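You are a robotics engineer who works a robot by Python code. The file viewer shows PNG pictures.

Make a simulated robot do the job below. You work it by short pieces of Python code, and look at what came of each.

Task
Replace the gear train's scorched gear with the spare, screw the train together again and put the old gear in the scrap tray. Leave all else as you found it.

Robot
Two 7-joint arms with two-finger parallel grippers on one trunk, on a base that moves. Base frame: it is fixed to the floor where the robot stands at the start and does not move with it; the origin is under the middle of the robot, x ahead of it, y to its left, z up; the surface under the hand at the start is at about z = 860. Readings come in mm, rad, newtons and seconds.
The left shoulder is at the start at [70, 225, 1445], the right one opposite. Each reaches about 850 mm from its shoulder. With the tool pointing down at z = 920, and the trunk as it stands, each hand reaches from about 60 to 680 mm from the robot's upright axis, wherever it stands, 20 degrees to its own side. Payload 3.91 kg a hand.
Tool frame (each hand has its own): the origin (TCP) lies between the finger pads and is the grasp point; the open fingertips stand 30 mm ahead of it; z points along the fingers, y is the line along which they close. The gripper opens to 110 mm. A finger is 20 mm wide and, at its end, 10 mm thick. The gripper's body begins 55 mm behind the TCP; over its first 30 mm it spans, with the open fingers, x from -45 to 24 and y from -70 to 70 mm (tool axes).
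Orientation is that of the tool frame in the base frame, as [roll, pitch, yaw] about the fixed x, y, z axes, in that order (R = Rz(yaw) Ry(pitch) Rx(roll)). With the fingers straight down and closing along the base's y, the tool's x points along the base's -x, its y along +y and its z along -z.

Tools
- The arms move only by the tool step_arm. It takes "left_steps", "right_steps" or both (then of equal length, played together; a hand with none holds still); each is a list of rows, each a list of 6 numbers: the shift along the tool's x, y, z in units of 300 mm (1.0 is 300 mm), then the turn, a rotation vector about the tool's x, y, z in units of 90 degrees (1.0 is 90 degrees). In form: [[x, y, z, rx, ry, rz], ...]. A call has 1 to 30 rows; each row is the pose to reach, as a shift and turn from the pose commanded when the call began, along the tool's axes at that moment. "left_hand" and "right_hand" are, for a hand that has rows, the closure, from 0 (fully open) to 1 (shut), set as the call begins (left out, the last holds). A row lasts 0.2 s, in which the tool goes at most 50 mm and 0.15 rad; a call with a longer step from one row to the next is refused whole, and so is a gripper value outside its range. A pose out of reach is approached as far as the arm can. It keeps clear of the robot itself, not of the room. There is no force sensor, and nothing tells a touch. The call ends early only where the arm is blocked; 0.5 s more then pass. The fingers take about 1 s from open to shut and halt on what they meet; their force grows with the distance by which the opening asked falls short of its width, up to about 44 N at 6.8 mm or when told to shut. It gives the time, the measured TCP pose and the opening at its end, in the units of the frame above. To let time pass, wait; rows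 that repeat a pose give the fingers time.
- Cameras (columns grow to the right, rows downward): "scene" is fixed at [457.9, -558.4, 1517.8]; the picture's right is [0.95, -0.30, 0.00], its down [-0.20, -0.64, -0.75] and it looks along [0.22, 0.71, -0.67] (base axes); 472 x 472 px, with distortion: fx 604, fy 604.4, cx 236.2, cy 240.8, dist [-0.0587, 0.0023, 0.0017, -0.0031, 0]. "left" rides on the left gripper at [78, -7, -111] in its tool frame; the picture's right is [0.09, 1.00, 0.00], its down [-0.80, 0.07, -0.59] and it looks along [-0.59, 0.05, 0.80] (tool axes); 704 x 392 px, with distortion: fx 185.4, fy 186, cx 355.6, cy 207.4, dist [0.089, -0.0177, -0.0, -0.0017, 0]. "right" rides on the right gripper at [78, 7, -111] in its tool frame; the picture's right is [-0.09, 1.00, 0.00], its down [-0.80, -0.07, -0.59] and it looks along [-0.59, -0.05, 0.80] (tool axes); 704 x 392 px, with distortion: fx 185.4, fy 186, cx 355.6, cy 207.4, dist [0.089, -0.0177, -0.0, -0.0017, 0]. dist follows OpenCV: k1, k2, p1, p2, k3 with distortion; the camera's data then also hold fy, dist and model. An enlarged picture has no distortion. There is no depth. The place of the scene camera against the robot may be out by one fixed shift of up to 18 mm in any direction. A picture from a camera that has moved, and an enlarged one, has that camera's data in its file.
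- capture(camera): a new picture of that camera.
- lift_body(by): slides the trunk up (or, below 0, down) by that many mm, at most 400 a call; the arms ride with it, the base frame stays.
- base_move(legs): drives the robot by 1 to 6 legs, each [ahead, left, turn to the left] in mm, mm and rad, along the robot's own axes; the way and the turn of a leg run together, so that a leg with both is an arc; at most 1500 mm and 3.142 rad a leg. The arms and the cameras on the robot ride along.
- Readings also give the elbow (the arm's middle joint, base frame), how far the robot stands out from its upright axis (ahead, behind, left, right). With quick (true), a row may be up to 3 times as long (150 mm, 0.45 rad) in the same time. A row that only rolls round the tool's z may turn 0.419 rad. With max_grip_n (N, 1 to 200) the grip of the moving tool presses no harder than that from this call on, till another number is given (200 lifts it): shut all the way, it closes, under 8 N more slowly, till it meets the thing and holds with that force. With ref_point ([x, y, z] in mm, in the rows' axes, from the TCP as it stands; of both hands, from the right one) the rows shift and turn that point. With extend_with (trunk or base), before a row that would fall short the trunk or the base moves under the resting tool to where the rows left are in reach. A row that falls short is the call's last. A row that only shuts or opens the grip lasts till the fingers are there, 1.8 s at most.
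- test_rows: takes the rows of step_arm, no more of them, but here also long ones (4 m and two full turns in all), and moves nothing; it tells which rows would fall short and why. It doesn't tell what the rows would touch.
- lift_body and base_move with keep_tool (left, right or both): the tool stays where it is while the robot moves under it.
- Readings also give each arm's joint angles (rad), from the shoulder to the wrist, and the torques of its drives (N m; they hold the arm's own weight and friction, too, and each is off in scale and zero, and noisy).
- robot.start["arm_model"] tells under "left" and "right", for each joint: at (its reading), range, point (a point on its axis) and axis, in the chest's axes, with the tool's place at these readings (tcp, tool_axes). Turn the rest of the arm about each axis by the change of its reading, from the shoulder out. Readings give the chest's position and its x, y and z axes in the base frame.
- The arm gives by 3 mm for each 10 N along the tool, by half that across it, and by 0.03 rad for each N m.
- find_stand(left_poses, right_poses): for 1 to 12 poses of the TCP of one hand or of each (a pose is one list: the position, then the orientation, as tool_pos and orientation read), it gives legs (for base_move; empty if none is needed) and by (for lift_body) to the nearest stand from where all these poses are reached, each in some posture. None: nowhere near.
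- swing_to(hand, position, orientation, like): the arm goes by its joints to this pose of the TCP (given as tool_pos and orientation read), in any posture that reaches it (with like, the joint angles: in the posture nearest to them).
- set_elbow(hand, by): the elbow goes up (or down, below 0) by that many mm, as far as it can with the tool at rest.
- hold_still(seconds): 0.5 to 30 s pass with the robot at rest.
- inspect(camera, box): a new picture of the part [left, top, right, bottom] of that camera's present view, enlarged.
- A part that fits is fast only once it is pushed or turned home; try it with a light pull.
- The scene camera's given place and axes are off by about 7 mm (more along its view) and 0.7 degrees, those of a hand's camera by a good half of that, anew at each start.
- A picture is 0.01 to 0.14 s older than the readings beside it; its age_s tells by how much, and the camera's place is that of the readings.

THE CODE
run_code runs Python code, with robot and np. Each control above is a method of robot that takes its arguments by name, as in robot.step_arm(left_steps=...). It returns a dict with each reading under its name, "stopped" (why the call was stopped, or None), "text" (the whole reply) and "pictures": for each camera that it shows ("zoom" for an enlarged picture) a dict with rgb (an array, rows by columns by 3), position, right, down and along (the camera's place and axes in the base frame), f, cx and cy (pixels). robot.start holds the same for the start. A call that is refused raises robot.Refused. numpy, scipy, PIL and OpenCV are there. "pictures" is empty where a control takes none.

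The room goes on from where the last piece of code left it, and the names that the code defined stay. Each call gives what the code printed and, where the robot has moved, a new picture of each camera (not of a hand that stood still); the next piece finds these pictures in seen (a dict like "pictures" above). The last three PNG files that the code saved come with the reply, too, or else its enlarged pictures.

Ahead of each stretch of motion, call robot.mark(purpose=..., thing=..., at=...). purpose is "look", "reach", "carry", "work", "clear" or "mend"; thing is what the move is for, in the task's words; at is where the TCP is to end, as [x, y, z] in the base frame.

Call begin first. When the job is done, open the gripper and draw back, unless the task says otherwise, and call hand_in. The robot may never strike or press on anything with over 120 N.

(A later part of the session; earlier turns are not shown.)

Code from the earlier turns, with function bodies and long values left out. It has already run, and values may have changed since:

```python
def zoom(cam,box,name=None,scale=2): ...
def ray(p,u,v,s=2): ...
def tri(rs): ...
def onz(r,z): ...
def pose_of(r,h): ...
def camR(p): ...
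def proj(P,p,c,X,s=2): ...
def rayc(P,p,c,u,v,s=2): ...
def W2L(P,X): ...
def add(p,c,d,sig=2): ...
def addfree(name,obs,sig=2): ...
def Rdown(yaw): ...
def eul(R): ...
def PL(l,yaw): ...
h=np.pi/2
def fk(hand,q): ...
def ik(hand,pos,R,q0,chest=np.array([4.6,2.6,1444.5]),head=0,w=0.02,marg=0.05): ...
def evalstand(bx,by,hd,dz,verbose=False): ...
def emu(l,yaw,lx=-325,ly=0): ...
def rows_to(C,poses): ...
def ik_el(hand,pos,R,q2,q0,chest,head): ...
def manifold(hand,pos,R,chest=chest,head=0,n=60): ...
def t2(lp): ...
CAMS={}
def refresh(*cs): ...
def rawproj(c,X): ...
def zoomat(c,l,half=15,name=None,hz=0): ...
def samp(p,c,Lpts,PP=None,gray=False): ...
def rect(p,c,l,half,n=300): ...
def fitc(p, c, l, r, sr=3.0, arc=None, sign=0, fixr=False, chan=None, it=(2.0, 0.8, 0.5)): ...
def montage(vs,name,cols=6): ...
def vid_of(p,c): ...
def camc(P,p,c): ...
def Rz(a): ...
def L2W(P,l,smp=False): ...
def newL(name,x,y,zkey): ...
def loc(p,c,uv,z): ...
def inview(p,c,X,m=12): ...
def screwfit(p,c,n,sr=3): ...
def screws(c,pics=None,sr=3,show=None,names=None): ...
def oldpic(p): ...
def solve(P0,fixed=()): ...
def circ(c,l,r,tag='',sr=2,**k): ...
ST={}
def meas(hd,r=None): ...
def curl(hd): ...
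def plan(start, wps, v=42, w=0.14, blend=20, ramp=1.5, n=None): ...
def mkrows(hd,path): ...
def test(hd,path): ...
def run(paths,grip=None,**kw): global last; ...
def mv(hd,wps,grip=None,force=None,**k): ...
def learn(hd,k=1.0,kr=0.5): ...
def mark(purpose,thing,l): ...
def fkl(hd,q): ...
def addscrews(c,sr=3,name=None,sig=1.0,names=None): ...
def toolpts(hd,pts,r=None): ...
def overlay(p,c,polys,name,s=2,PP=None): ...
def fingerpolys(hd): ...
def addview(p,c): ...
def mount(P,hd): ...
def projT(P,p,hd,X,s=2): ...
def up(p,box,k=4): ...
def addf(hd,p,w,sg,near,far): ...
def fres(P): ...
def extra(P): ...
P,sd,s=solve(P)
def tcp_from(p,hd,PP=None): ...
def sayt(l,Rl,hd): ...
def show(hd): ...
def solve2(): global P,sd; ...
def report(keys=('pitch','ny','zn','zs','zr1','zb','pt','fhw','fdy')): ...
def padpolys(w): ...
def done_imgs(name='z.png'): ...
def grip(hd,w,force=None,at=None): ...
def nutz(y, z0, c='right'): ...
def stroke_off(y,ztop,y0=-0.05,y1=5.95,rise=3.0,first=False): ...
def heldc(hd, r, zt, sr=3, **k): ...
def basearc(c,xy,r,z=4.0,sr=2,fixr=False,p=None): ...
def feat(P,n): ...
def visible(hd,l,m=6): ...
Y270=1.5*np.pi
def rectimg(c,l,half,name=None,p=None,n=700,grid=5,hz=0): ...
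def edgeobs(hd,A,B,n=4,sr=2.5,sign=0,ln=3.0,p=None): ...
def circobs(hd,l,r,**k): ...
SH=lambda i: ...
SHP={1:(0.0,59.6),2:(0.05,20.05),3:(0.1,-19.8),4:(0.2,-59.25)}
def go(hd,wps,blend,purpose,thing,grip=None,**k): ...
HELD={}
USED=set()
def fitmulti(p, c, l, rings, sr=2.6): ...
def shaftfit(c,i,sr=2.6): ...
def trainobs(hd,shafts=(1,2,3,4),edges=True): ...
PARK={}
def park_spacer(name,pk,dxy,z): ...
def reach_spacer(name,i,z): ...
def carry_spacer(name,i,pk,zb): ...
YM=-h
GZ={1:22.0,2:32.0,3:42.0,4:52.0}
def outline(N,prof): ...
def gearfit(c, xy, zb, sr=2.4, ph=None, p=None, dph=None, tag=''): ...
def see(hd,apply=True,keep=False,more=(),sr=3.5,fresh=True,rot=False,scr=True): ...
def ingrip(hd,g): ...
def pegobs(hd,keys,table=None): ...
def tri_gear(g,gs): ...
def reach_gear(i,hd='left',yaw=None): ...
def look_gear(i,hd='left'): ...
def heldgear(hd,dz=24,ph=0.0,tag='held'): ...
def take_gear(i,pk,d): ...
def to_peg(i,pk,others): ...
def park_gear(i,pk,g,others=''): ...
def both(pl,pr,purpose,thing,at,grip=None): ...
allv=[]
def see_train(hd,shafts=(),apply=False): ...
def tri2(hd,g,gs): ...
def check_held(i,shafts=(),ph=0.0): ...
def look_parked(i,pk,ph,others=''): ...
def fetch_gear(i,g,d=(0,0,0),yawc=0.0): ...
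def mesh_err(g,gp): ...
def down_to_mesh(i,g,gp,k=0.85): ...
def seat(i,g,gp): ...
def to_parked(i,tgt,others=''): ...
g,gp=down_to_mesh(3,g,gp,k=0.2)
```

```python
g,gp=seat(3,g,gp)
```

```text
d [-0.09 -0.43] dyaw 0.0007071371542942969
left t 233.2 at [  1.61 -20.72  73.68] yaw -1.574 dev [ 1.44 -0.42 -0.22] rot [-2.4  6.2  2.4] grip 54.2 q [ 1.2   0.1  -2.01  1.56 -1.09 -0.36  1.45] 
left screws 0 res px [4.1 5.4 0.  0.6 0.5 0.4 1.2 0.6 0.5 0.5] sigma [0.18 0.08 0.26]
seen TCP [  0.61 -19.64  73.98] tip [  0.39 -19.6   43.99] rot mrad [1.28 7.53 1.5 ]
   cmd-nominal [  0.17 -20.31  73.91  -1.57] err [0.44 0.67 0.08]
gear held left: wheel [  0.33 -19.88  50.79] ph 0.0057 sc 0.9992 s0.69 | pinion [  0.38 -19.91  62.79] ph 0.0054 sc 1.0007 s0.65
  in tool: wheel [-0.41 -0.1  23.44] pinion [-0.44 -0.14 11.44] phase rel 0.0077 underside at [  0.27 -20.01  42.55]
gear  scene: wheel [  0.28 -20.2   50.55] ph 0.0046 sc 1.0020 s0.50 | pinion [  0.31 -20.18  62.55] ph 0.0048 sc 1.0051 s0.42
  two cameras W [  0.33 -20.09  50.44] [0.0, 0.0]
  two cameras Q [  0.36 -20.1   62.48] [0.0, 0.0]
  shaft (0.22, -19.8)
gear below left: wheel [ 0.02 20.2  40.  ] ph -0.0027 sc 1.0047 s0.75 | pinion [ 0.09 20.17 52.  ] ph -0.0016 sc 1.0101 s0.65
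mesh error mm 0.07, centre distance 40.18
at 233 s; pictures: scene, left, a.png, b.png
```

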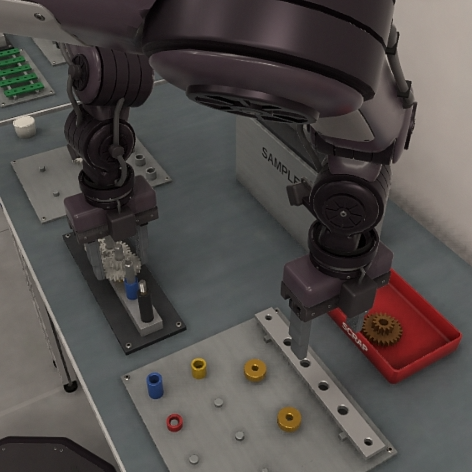

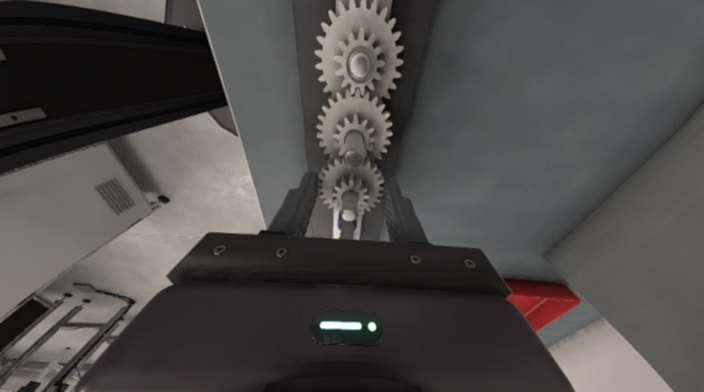

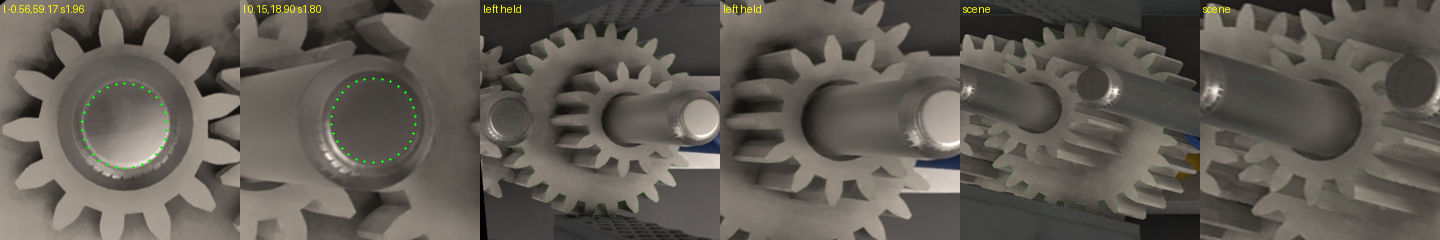

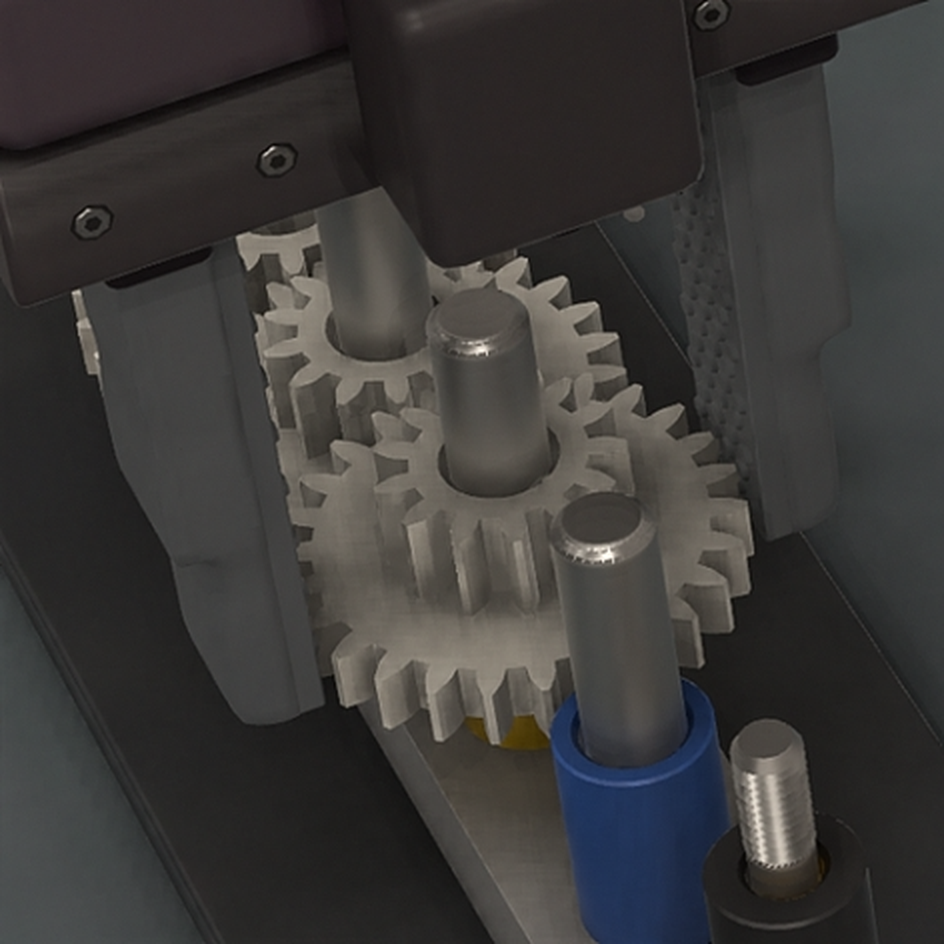

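```python
g=to_parked(4,[65.0,329.9,35.2,YM-0.004])
```

```text
left t 234.0 at [  1.24 -20.54  73.58] yaw -1.574 dev [ 1.07 -0.23 -0.32] rot [-0.5  6.7  4.4] grip 68.4 q [ 1.2   0.1  -2.01  1.56 -1.09 -0.36  1.45] 
left t 237.4 at [ 66.1  331.92  33.58] yaw -1.575 dev [ 1.1   2.02 -1.62] rot [-1.2  5.5  1.9] grip 68.5 q [ 1.23  0.95 -2.12  1.54 -0.74 -0.18  0.57] 
left screws 2 res px [0. 0.] sigma [0.31 0.09 0.17]
seen TCP [ 64.86 332.17  35.5 ] tip [ 64.72 332.14   5.5 ] rot mrad [-0.91  4.87  3.54]
   cmd-nominal [ 65.   329.9   35.2   -1.57] err [-0.14  2.27  0.3 ]
gear held left: wheel [ 64.67 331.18  12.  ] ph -0.0010 sc 1.0029 s0.86 | pinion [ 64.63 331.16  24.  ] ph -0.0013 sc 1.0034 s0.65
  in tool: wheel [-0.83 -0.08 23.26] pinion [-0.84 -0.18 11.26] phase rel -0.0006 underside at [ 64.63 331.32   4.25]
gear  scene: wheel [ -0.49 -19.71  50.  ] ph 0.0057 sc 1.0040 s0.68 | pinion [ -0.49 -19.69  62.  ] ph 0.0057 sc 1.0051 s0.61
shaft 1 (array([-0.04, 59.52, 85.49]), np.float64(4.342704751307195))
shaft 2 (array([ 0.21, 20.1 , 85.49]), np.float64(4.388911421596348))
shaft 3 (array([ -0.46, -19.99,  85.49]), np.float64(4.329835103022933))
shaft 4 (array([  0.19, -59.27,  85.49]), np.float64(4.361967126366543))
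at 237 s; pictures: scene, left, a.png, b.png
```

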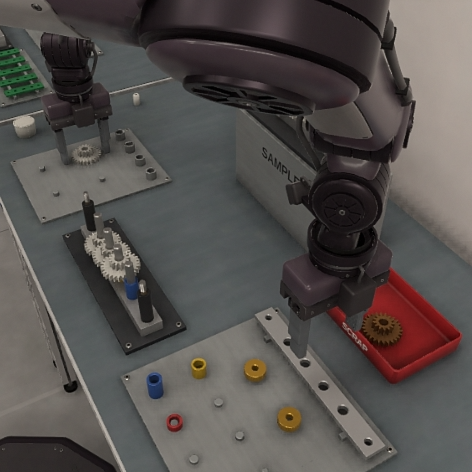

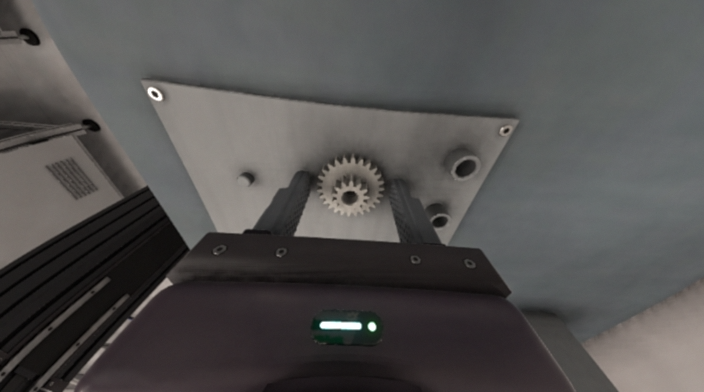

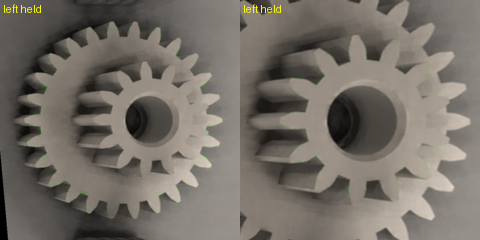

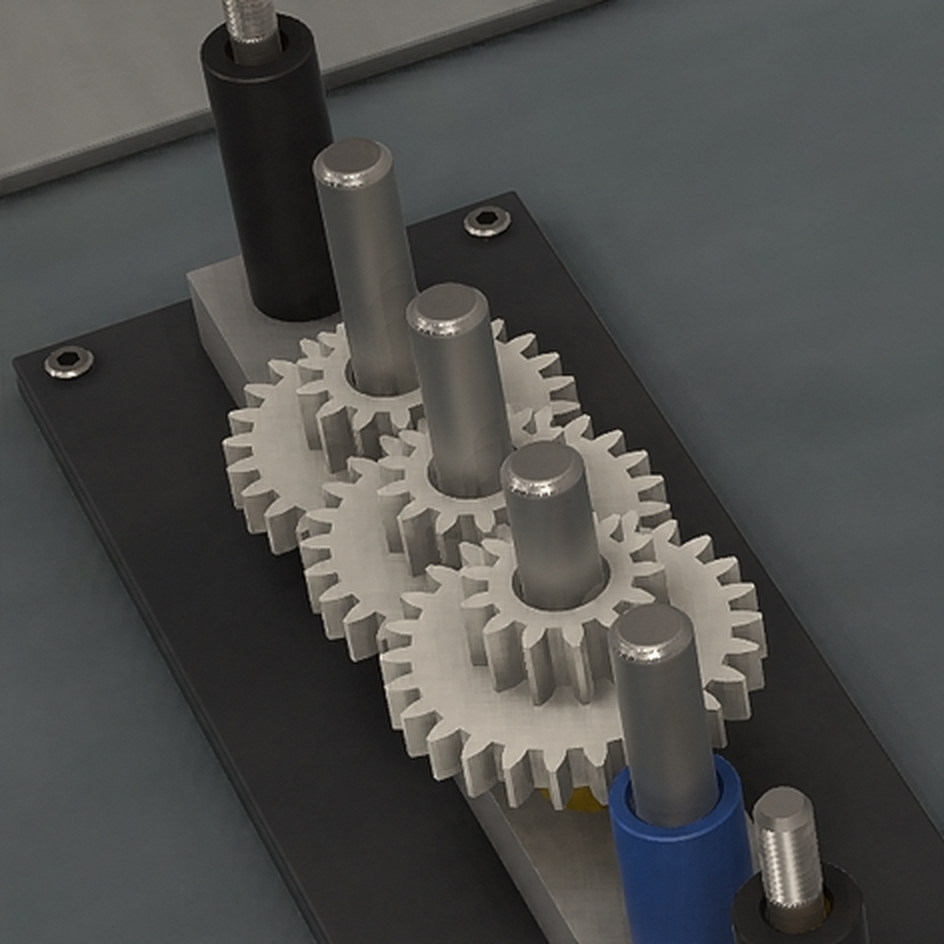

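```python
SHP.update({1:(-0.04,59.55),3:(-0.46,-20.0)})
g['t']=np.array([-0.1,0,23.2])
g,gp=fetch_gear(4,g,d=(0,-0.6,0))
```

```text
left t 238.6 at [ 65.6  329.26  33.68] yaw -1.575 dev [ 0.6  -0.04 -1.52] rot [-2.   4.3  3.9] grip 54.2 q [ 1.23  0.95 -2.12  1.55 -0.73 -0.18  0.57] 
left t 242.5 at [  0.57 -59.03 121.78] yaw -1.572 dev [ 0.29  0.17 -1.72] rot [0.4 2.7 1.3] grip 54.2 q [ 1.28  0.   -1.95  1.58 -1.19 -0.29  1.58] 
left screws 4 res px [24.1 37.4  1.4  0.6  6.3  2.7  0.5  0.2  0.4  0.7  0.5  0.4] sigma [0.15 0.09 0.22]
seen TCP [ -0.05 -58.81 123.35] tip [ -0.22 -58.91  93.35] rot mrad [-3.11  5.71  1.4 ]
   cmd-nominal [  0.28 -59.2  123.5   -1.57] err [-0.33  0.39 -0.15]
gear held left: wheel [ -0.32 -59.3  100.15] ph 0.0017 sc 1.0024 s0.83 | pinion [ -0.34 -59.24 112.15] ph 0.0009 sc 1.0020 s0.70
  in tool: wheel [-0.3  -0.14 23.02] pinion [-0.27 -0.23 11.02] phase rel 0.0017 underside at [ -0.36 -59.21  92.34]
gear  scene: wheel [ -0.46 -59.37 100.34] ph 0.0055 sc 1.0010 s0.60 | pinion [ -0.51 -59.34 112.34] ph 0.0066 sc 1.0025 s0.66
  two cameras W [ -0.37 -59.25 100.22] [0.1, 0.1]
  two cameras Q [ -0.4  -59.19 112.2 ] [0.1, 0.1]
  shaft (0.18, -59.3)
gear below left: wheel [ -0.43 -19.86  50.  ] ph 0.0048 sc 1.0047 s0.92 | pinion [ -0.42 -19.83  62.  ] ph 0.0050 sc 1.0054 s0.57
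at 242 s; pictures: scene, left, a.png
```

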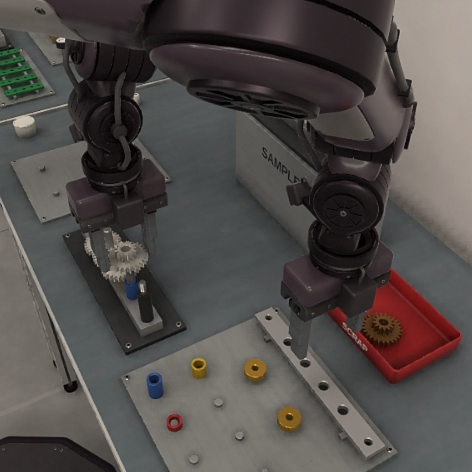

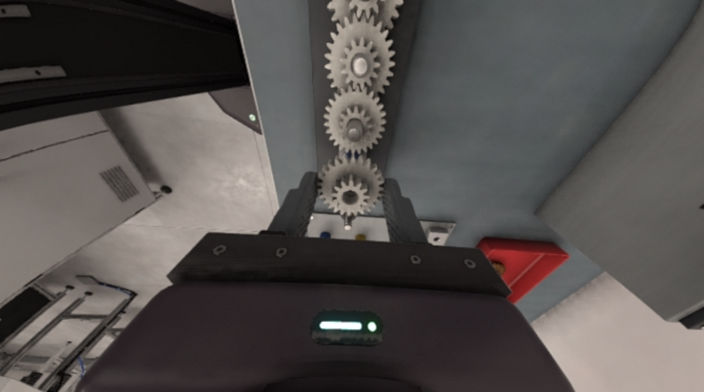

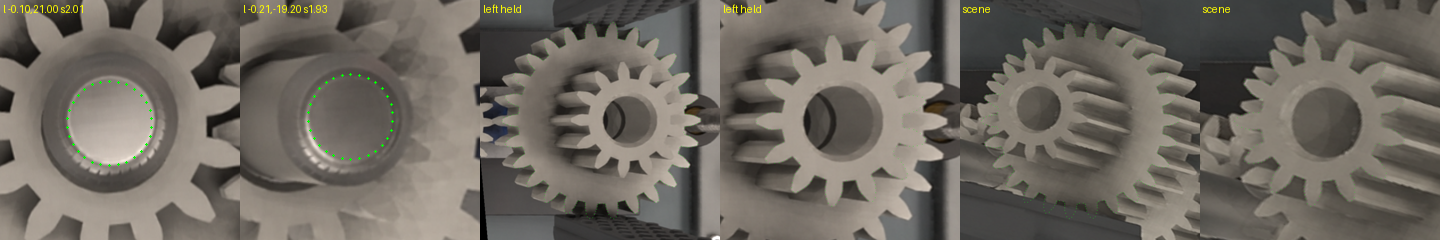

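```python
g,gp=down_to_mesh(4,g,gp,k=0.85)
```

```text
d [ 0.35 -0.24] dyaw 0.012044571433815925
left t 244.5 at [  1.28 -59.09  94.38] yaw -1.560 dev [ 0.65  0.35 -0.5 ] rot [-2.3  5.2 -1.8] grip 54.2 q [ 1.23 -0.01 -1.99  1.5  -1.13 -0.31  1.53] 
left screws 2 res px [0.4 0.2 5.5 3.2 0.  0.2 0.3 0.1 0.1 0.3 0.8] sigma [0.18 0.06 0.16]
seen TCP [  0.77 -58.62  95.33] tip [  0.55 -58.69  65.34] rot mrad [-2.46  7.28 -2.34]
   cmd-nominal [  0.63 -59.44  94.88  -1.56] err [0.14 0.82 0.45]
gear held left: wheel [  0.47 -59.1   72.14] ph 0.0099 sc 1.0027 s0.85 | pinion [  0.45 -59.05  84.14] ph 0.0099 sc 1.0021 s0.70
  in tool: wheel [-0.29 -0.14 22.98] pinion [-0.25 -0.25 10.98] phase rel 0.0016 underside at [  0.4  -58.99  64.36]
gear  scene: wheel [  0.27 -58.69  72.36] ph 0.0125 sc 1.0021 s0.60 | pinion [  0.22 -58.65  84.36] ph 0.0134 sc 1.0041 s0.62
  two cameras W [  0.34 -58.85  72.51] [0.1, 0.1]
  two cameras Q [  0.32 -58.78  84.49] [0.1, 0.1]
  shaft (0.18, -59.3)
gear below left: wheel [ -0.4  -19.86  50.  ] ph 0.0047 sc 1.0075 s0.75 | pinion [ -0.36 -19.83  62.  ] ph 0.0059 sc 1.0115 s0.66
mesh error mm 0.44, centre distance 39.15
at 244 s; pictures: scene, left, a.png, b.png
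```

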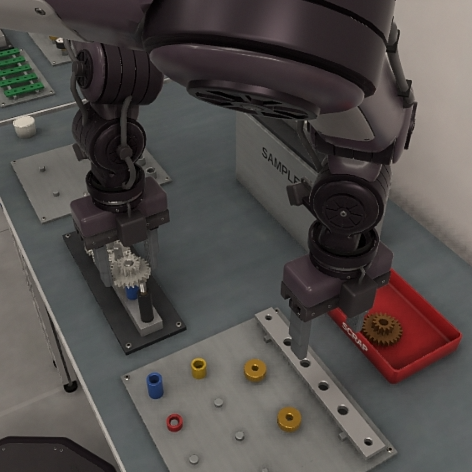

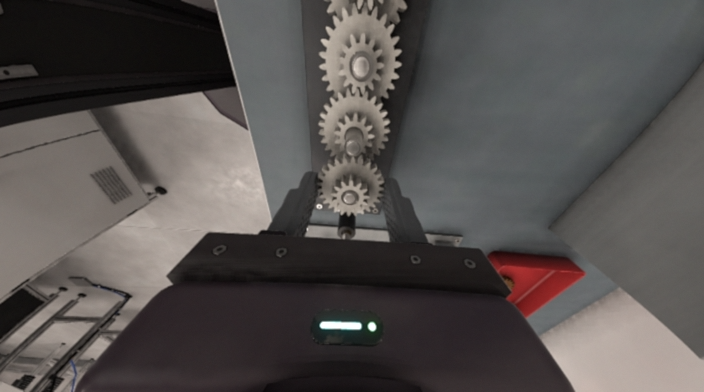

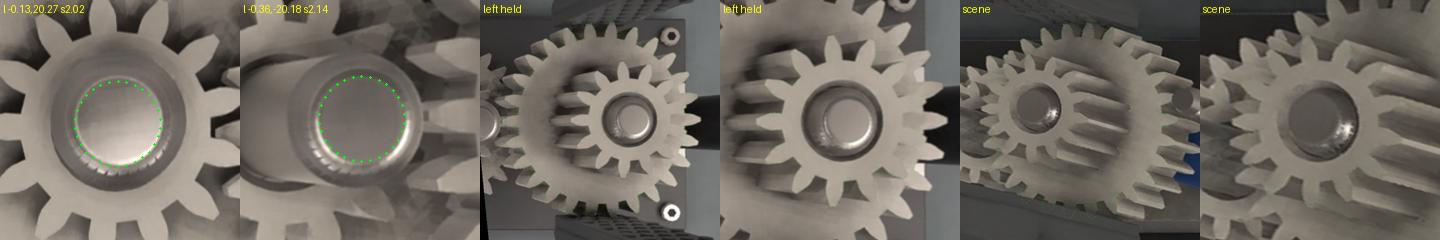

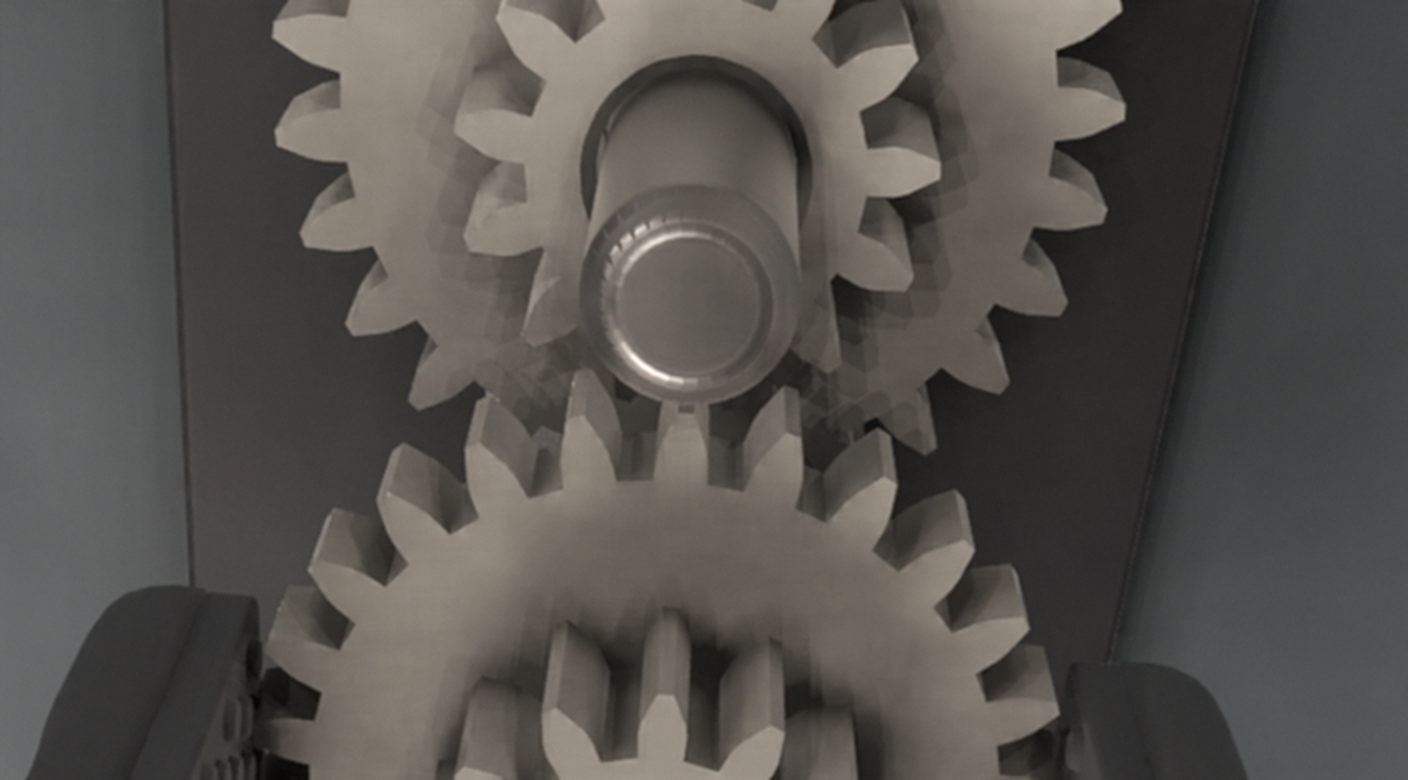

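```python
g,gp=seat(4,g,gp)
```

```text
d [-0.18 -0.41] dyaw 0.009904907515038542
left t 246.2 at [  1.44 -58.82  83.38] yaw -1.550 dev [0.99 1.03 0.81] rot [-2.3  5.2 -3.7] grip 54.2 q [ 1.21 -0.02 -2.    1.47 -1.11 -0.32  1.51] 
left screws 2 res px [ 0.3  0.4 10.9  0.7  0.1  0.4  0.2  0.1  0.3  0.1  0.1] sigma [0.09 0.13 0.18]
seen TCP [  0.52 -59.17  83.65] tip [  0.32 -59.22  53.65] rot mrad [-1.82  6.44 -3.24]
   cmd-nominal [  0.46 -59.85  82.57  -1.55] err [0.06 0.68 1.07]
gear held left: wheel [  0.24 -59.63  60.45] ph 0.0182 sc 1.0024 s0.77 | pinion [  0.22 -59.6   72.45] ph 0.0193 sc 1.0038 s0.63
  in tool: wheel [-0.31 -0.14 23.01] pinion [-0.28 -0.24 11.01] phase rel 0.0009 underside at [  0.19 -59.53  52.64]
gear  scene: wheel [  0.18 -60.18  60.64] ph 0.0209 sc 1.0020 s0.52 | pinion [  0.12 -60.17  72.64] ph 0.0223 sc 1.0015 s0.48
  two cameras W [  0.27 -59.77  60.22] [0.0, 0.0]
  two cameras Q [  0.23 -59.75  72.22] [0.0, 0.0]
  shaft (0.18, -59.3)
gear below left: wheel [ -0.52 -19.84  50.  ] ph 0.0053 sc 1.0052 s0.71 | pinion [ -0.52 -19.85  62.  ] ph 0.0049 sc 1.0106 s0.71
mesh error mm 0.16, centre distance 39.68
at 246 s; pictures: scene, left, a.png, b.png
```

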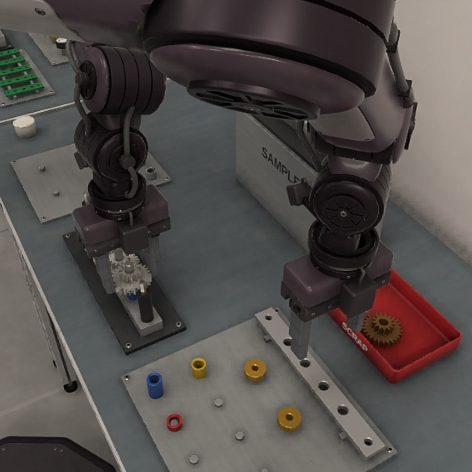

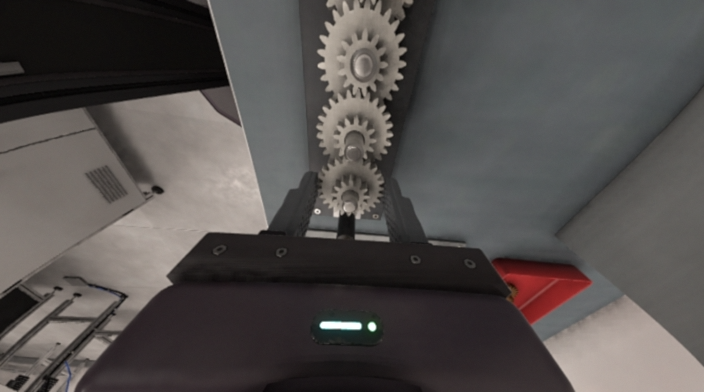

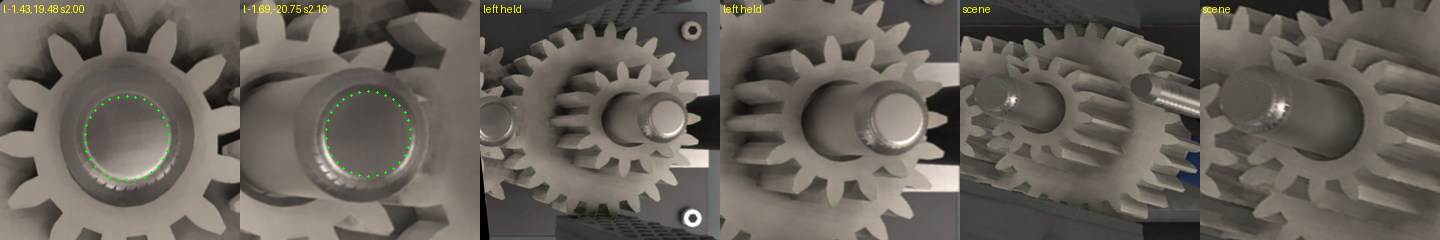

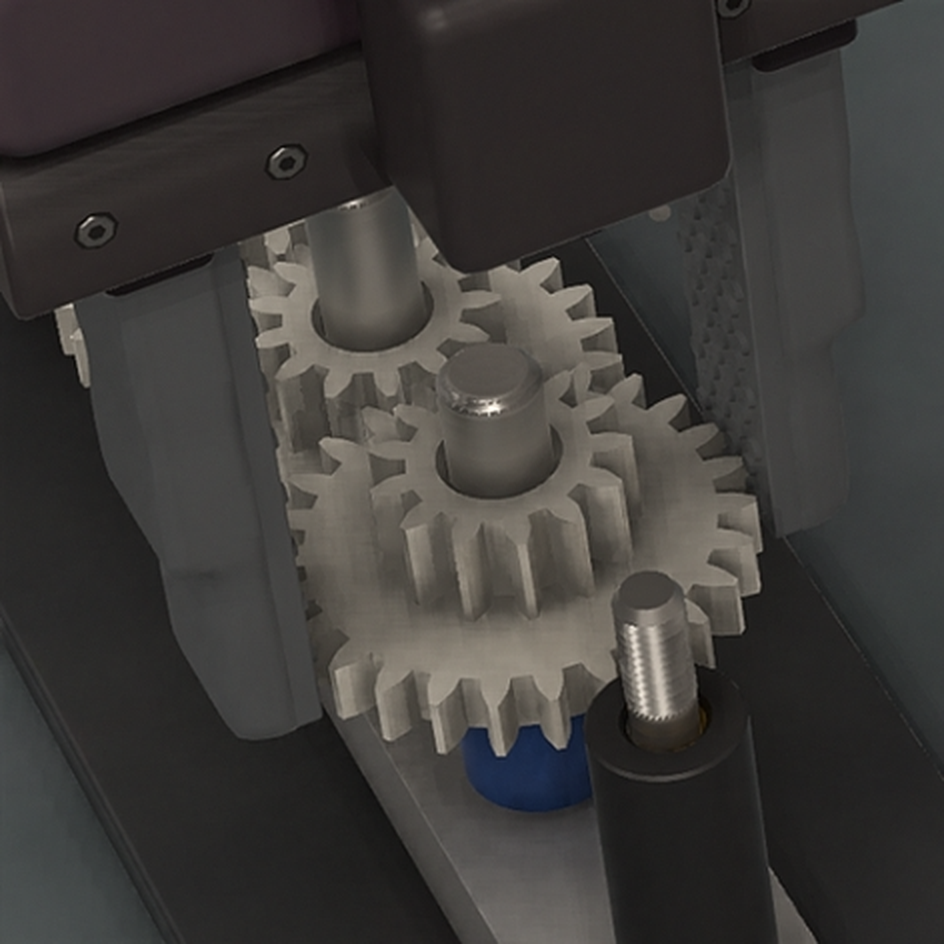

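```python
mark('clear','gear 4 of the train',curl('left'));grip('left',68)
cl=curl('left')
pl=plan(cl,[[cl[0],cl[1],150,YM],[40,380,190,YM]],blend=[28])
ST['right']['e']=PARK['blue']['e'].copy();cr=curl('right');print(PARK)
tg=[-34.2,-211.2,48.6,Y270]
pr=plan(cr,[[tg[0],tg[1],118,Y270],tg+[13]],blend=[35],v=32,n=len(pl))
both(pl,pr,'reach','blue spacer',tg,{'right':33})
def look_spacer(pk,ztop):
    allv.clear();l,Rl=see('right',apply=False,more=pegobs('right',[k for k in 'abcdef' if k not in USED]),fresh=False)
    t,rr=heldc('right',7.0,l[2]-ztop,sr=2.5);print('spacer top',l+Rl@t)
    refresh('scene')
    montage(allv,'a.png');return t
t=look_spacer('a',34)
for k in (1,2,3,4): print('shaft',k,circ('scene',[*SHP[k],P['zs']],4.37)[1:])
```

```text
left t 247.2 at [  1.31 -59.4   80.98] yaw -1.550 dev [ 0.85  0.45 -1.59] rot [-0.8 -0.8  3.3] grip 68.6 q [ 1.23 -0.03 -2.02  1.48 -1.1  -0.3   1.54] 
{'red': {'pk': 'c', 'cmd': array([ -34.1 , -264.3 ,   35.7 ,    4.71]), 'e': array([-0.42,  0.52,  0.  ]), 'seen': array([ -34.26, -264.8 ,   35.52])}, 'yellow': {'pk': 'b', 'cmd': array([  25.27, -210.9 ,   41.67,    4.71]), 'e': array([-0.93,  0.85,  0.  ]), 'seen': array([  25.52, -211.62,   41.77])}, 'blue': {'pk': 'a', 'cmd': array([ -34.01, -210.84,   48.76,    4.71]), 'e': array([ 0.17,  0.78, -0.5 ]), 'seen': array([ -34.57, -211.86,   48.87])}}
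left t 251.1 at [ 41.17 380.58 188.18] yaw -1.571 dev [ 1.17  0.58 -1.82] rot [-4.5  1.6  4.9] grip 68.6 q [ 1.59  1.38 -2.06  1.94 -1.13 -0.16  0.52] 
right t 251.1 at [ -34.33 -211.12   49.38] yaw 4.712 dev [-0.13  0.08  0.78] rot [ 1.1 -0.4 -0.1] grip 33.2 q [ 1.2   0.84 -2.19  1.9  -0.75 -0.5  -2.22] 
right screws 4 res px [0.2 0.2 0.3 0.1 3.2] sigma [0.05 0.09 0.16]
seen TCP [ -34.87 -211.05   49.2 ] tip [ -34.87 -211.     19.2 ] rot mrad [ 1.81 -0.19 -2.  ]
   cmd-nominal [ -34.2  -211.2    48.6     4.71] err [-0.67  0.15  0.6 ]
held circle in tool [-0.56 -0.35 15.2 ] r 7.02
spacer top [ -35.22 -211.58   34.  ]
shaft 1 (array([-0.02, 59.65, 85.49]), np.float64(4.412644341795437))
shaft 2 (array([ 0.14, 20.14, 85.49]), np.float64(4.349568315796569))
shaft 3 (array([  1.49, -20.63,  85.49]), np.float64(4.503581911290303))
shaft 4 (array([  2.  , -59.07,  85.49]), np.float64(4.320875475916738))
at 251 s; pictures: scene, right, left, a.png
```

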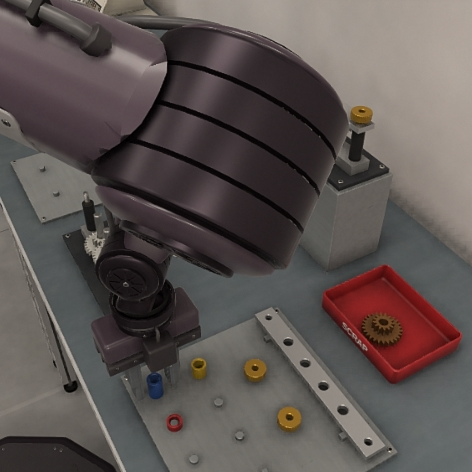

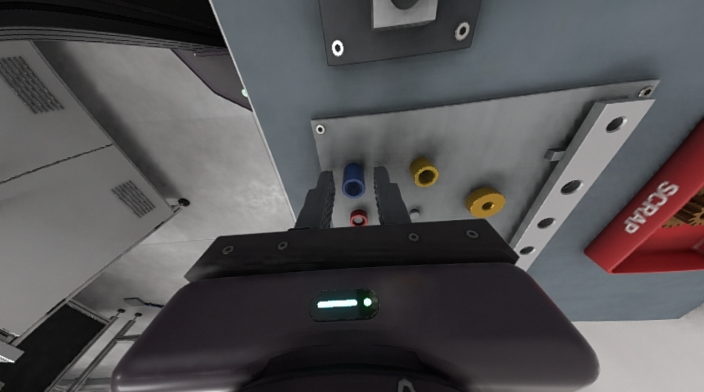

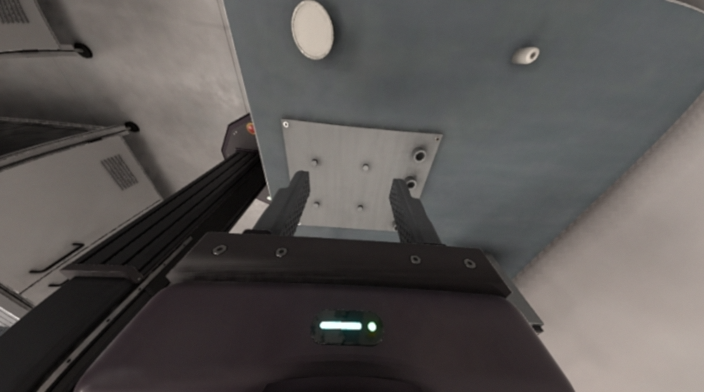

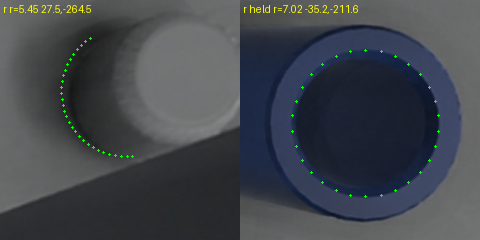

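```python
def check_spacer(i,L):
    allv.clear();l,Rl=see_train('right',[k for k in (i-2,i-1) if k>=1])
    t,rr=heldc('right',7.0,HELD['top'],sr=2);top=l+Rl@t
    refresh('scene');ps,Ls,rs=circ('scene',top,7.0,'top',sr=2)
    o1=W2L(P,camc(P,CAMS['right'],'right')[0]);o2=W2L(P,camc(P,ps,'scene')[0]);d1=top-o1;d2=Ls-o2
    X,m=tri([(o1,d1/np.linalg.norm(d1)),(o2,d2/np.linalg.norm(d2))])
    b=top+Rl[:,2]*L
    pb,Lb,rb=circ('right',b,9.5,'bot',sr=1.5,arc=(h-1.1,h+1.1),fixr=True)
    print('top',top,'two cams',X,m,'bottom (rigid)',b,'bottom arc',Lb,'shaft',SHP[i]);montage(allv,'a.png');return b,X
def fetch_spacer(name,i,pk,L,t,d=(0,0,0)):
    mark('carry',name+' spacer',[*SHP[i],90]);c=curl('right')+np.r_[d,0]
    grip('right',0,at=c);USED.discard(pk)
    allv.clear();l,Rl=see('right',apply=False,more=pegobs('right',[k for k in 'abcdef' if k not in USED and k!=pk]),fresh=False)
    HELD['bot']=l[2]-4;HELD['top']=l[2]-4-L;t,rr=heldc('right',7.0,HELD['top'],sr=2);B=HELD['bot']
    e0=ST['right']['e'].copy();ST['right']['e']=Rz(P['a'])@np.array([0.1,0.7,-0.3]);c=curl('right')
    tx,ty=SHP[i][0]-t[1],SHP[i][1]-t[0]
    go('right',[[c[0],c[1],c[2]+13,Y270,5],[c[0],c[1]+3,B+90,Y270],[c[0]*0.5,-150,B+116,Y270],[tx,ty,B+116,Y270],[tx,ty,B+92,Y270,10]],[4,25,25,14],'carry',name+' spacer')
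    b,X=check_spacer(i,L);zoomat('scene',[*SHP[i],90],35,'b.png',20);return b,X
b,X=fetch_spacer('blue',1,'a',30,t,d=(-0.2,-0.3,0))
```

```text
right t 252.1 at [ -34.68 -210.84   48.98] yaw 4.712 dev [-0.28  0.66  0.38] rot [ 0.6  1.8 -0.1] grip 17.2 q [ 1.2   0.84 -2.19  1.9  -0.75 -0.5  -2.22] 
right screws 4 res px [0.2 0.2 0.  0.1 3.4] sigma [0.05 0.09 0.16]
seen TCP [ -35.15 -210.88   48.88] tip [ -35.19 -210.84   18.88] rot mrad [ 1.46  1.38 -2.07]
   cmd-nominal [ -34.4  -211.5    48.6     4.71] err [-0.75  0.62  0.28]
held circle in tool [-0.75 -0.09 14.88] r 7.03
right t 255.9 at [ -0.2   59.9  135.88] yaw 4.712 dev [-0.25 -0.4  -1.  ] rot [ 0.6  1.8 -0.1] grip 17.2 q [ 1.33  0.   -1.96  1.62 -1.2  -0.26 -1.53] 
right screws 2 res px [0.5 0.1 0.3 0.4 0.5 0.6 0.4 0.  0.  0.6] sigma [0.38 0.34 0.32]
seen TCP [ -0.    60.02 136.7 ] tip [ -0.03  59.97 106.7 ] rot mrad [-1.74  0.87 -1.87]
   cmd-nominal [  0.05  60.3  136.88   4.71] err [-0.05 -0.28 -0.18]
held circle in tool [-0.76 -0.09 14.88] r 7.00
top [ -0.11  59.24 121.82] two cams [ -0.07  59.34 122.01] [0.0, 0.0] bottom (rigid) [-0.14 59.18 91.82] bottom arc [-0.1  59.14 91.82] shaft (-0.04, 59.55)
at 256 s; pictures: scene, right, a.png, b.png
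```

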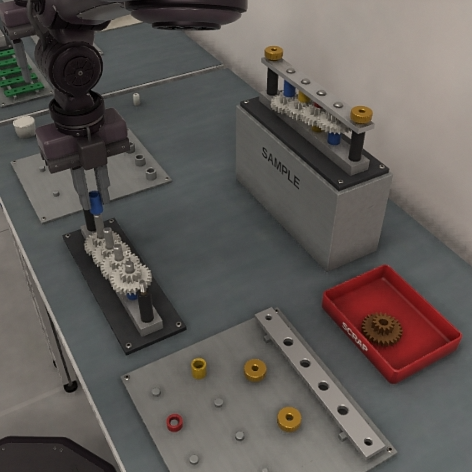

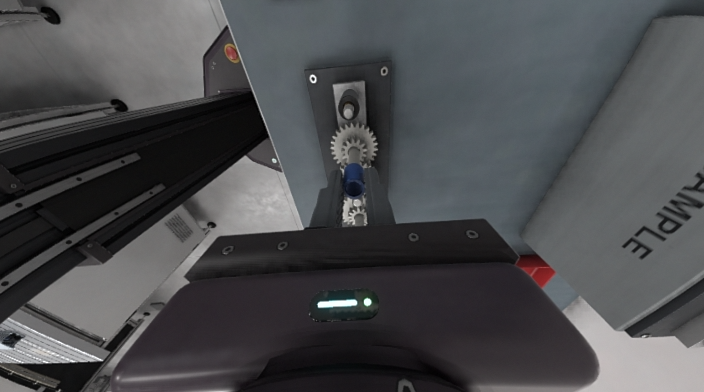

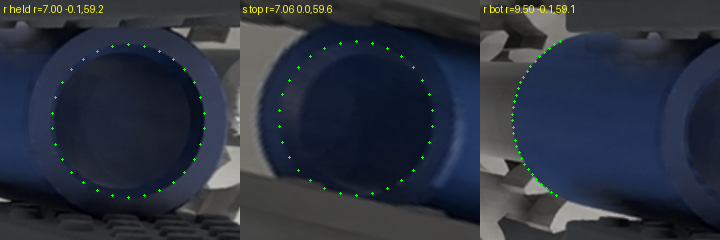

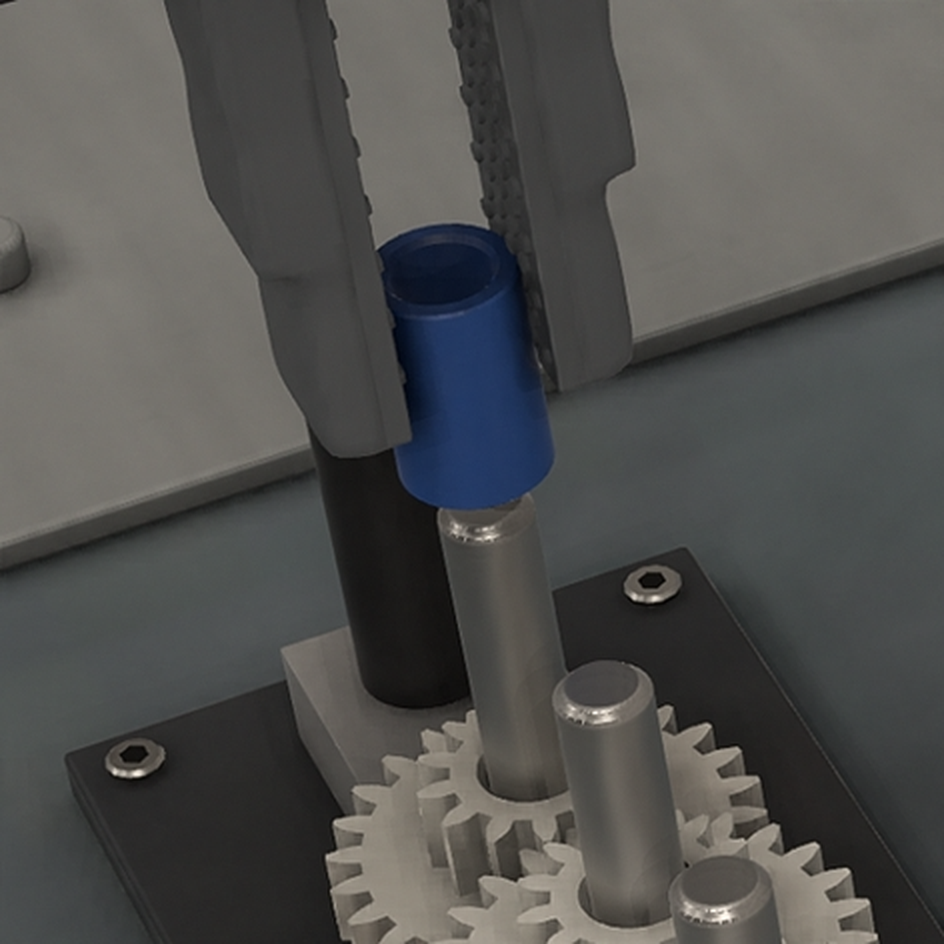

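```python
allv.clear()
for k in (2,3,4):
    L_=circ('scene',[*SHP[k],P['zs']],4.37)[1];print('shaft',k,L_);SHP[k]=(float(L_[0]),float(L_[1]))
def put_spacer(name,i,L,b):
    c=curl('right');d=(np.array(SHP[i])-b[:2])*0.7;x,y=c[0]+d[0],c[1]+d[1];zb=72-L
    mark('carry',name+' spacer',[*SHP[i],zb+HELD['bot']])
    mv('right',[[x,y,c[2]-4,Y270,3],[x,y,c[2]-14,Y270,4],[x,y,c[2]-(b[2]-zb-0.3),Y270,7]],blend=2)
    allv.clear();l,Rl=see_train('right',[k for k in (i-2,i-1) if k>=1])
    refresh('scene');ps,Ls,rs=circ('scene',[*SHP[i],72],9.45,'top',sr=2.5,arc=(np.pi+0.5,2*np.pi-0.7),fixr=True)
    print('spacer bottom z',l[2]-HELD['bot'],'scene rim',Ls)
    zoomat('scene',[*SHP[i],65],30,'b.png',10)
    if l[2]-HELD['bot']>zb+1.5: raise RuntimeError('not down')
    mark('clear',name+' spacer',curl('right'));grip('right',33)
def to_spacer(name,tg,ztop):
    c=curl('right');ST['right']['e']=PARK[name]['e'].copy();c=curl('right')
    go('right',[[c[0],c[1],142,Y270],[tg[0]*0.6,-150,142,Y270],[tg[0],tg[1],105,Y270],list(tg)+[Y270,13]],[18,30,25],'reach',name+' spacer')
    return look_spacer(None,ztop)
put_spacer('blue',1,30,b)
t=to_spacer('yellow',[25.2,-211.2,41.4],24)
```

```text
shaft 2 [ 0.18 20.09 85.49]
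shaft 3 [ -0.5  -19.85  85.49]
shaft 4 [  0.76 -59.99  85.49]
right t 258.4 at [-1.55 60.3  88.18] yaw 4.712 dev [-1.66 -0.25  0.82] rot [-0.6  2.5  0.9] grip 17.2 q [ 1.24 -0.03 -2.03  1.49 -1.1  -0.29 -1.61] 
right screws 2 res px [0.2 0.3 0.5 0.1 0.2 1.  0.7 0.9 0.3 0.1] sigma [0.25 0.22 0.24]
seen TCP [-0.37 60.13 87.78] tip [-0.42 60.08 57.78] rot mrad [-1.79  1.82 -0.87]
   cmd-nominal [ 0.11 60.55 87.36  4.71] err [-0.48 -0.42  0.42]
spacer bottom z 42.895124600233885 scene rim [-0.21 61.12 72.  ]
right t 259.2 at [-0.99 60.49 88.58] yaw 4.712 dev [-1.1  -0.06  1.22] rot [-0.3  1.6 -1.1] grip 33.0 q [ 1.25 -0.03 -2.03  1.49 -1.1  -0.29 -1.61] 
right t 262.3 at [  26.46 -212.91   40.98] yaw 4.712 dev [ 1.26 -1.71 -0.42] rot [-0.3  1.6 -1.1] grip 33.0 q [ 1.27  0.74 -2.2   1.73 -0.77 -0.34 -2.22] 
right screws 4 res px [0.1 0.2 0.5 0.1 4.2] sigma [0.06 0.08 0.14]
seen TCP [  25.95 -212.67   40.96] tip [  25.87 -212.73   10.96] rot mrad [-1.95  2.84 -2.16]
   cmd-nominal [  25.2  -211.2    41.4     4.71] err [ 0.75 -1.47 -0.44]
held circle in tool [ 0.54 -1.   16.96] r 6.87
spacer top [  24.9  -212.16   24.  ]
at 262 s; pictures: scene, right, b.png, a.png
```

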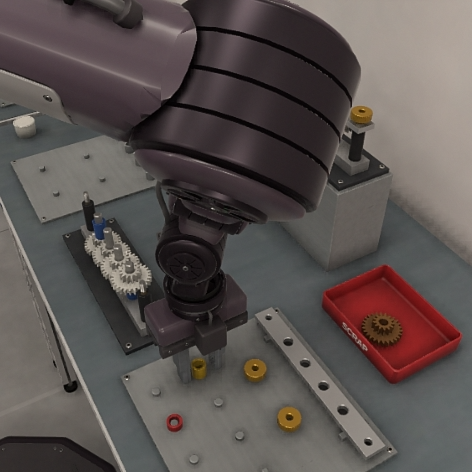

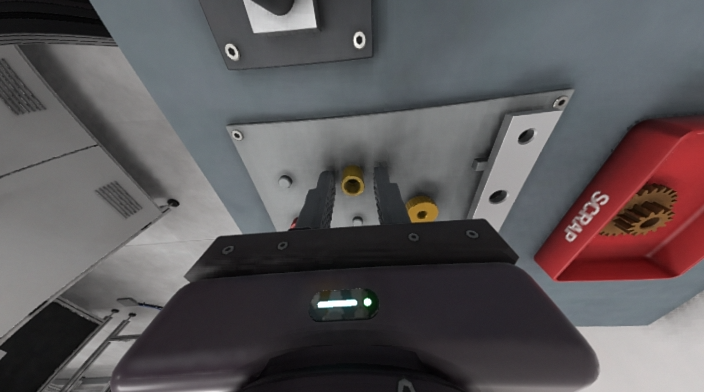

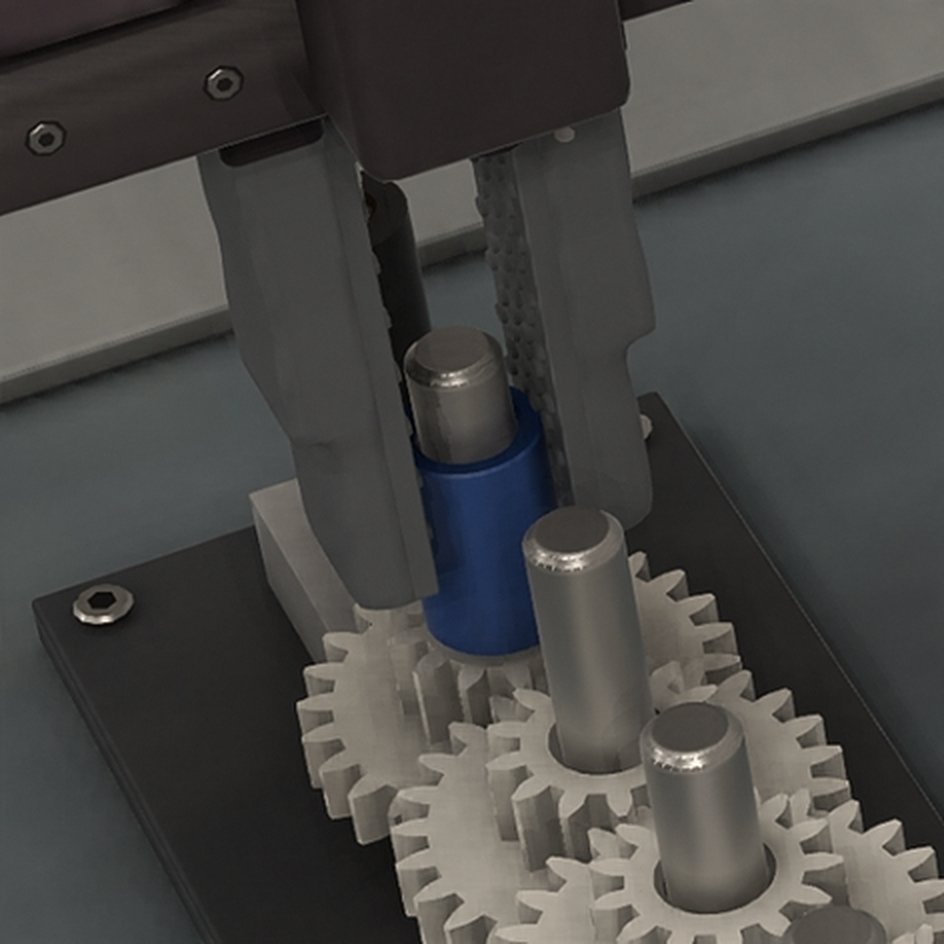

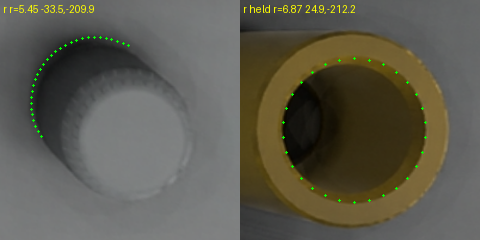

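```python
b,X=fetch_spacer('yellow',2,'b',20,t,d=(-0.7,0.4,0))
```

```text
right t 263.1 at [  23.89 -212.02   41.78] yaw 4.712 dev [-0.61 -1.22  0.38] rot [-2.7  3.1 -1.1] grip 17.1 q [ 1.27  0.74 -2.2   1.73 -0.77 -0.34 -2.22] 
right screws 4 res px [0.5 0.5 0.3 0.1 4.1] sigma [0.07 0.08 0.13]
seen TCP [  25.36 -212.14   40.8 ] tip [  25.25 -212.22   10.8 ] rot mrad [-2.83  3.55 -1.69]
   cmd-nominal [  24.5  -210.8    41.4     4.71] err [ 0.86 -1.34 -0.6 ]
held circle in tool [ 0.01 -0.03 16.8 ] r 6.88
right t 266.2 at [ -0.33  20.16 129.08] yaw 4.712 dev [-0.54  0.08  0.28] rot [ 0.8  0.8 -0.1] grip 17.1 q [ 1.3   0.14 -1.96  1.71 -1.18 -0.32 -1.58] 
right screws 2 res px [0.5 0.3 0.5 0.2 0.  1.  0.3 0.6 0.1 0.5 0.5] sigma [0.18 0.2  0.33]
seen TCP [ -0.4   20.07 128.93] tip [-0.41 20.11 98.93] rot mrad [ 1.34  0.39 -1.47]
   cmd-nominal [  0.21  20.08 128.8    4.71] err [-0.6  -0.01  0.13]
held circle in tool [ 0.07 -0.01 16.8 ] r 6.88
top [ -0.42  20.15 112.13] two cams [ -0.29  20.3  112.42] [0.1, 0.1] bottom (rigid) [-0.42 20.18 92.13] bottom arc [-0.49 20.32 92.13] shaft (0.18037122135843703, 20.090628801542444)
at 266 s; pictures: scene, right, a.png, b.png
```

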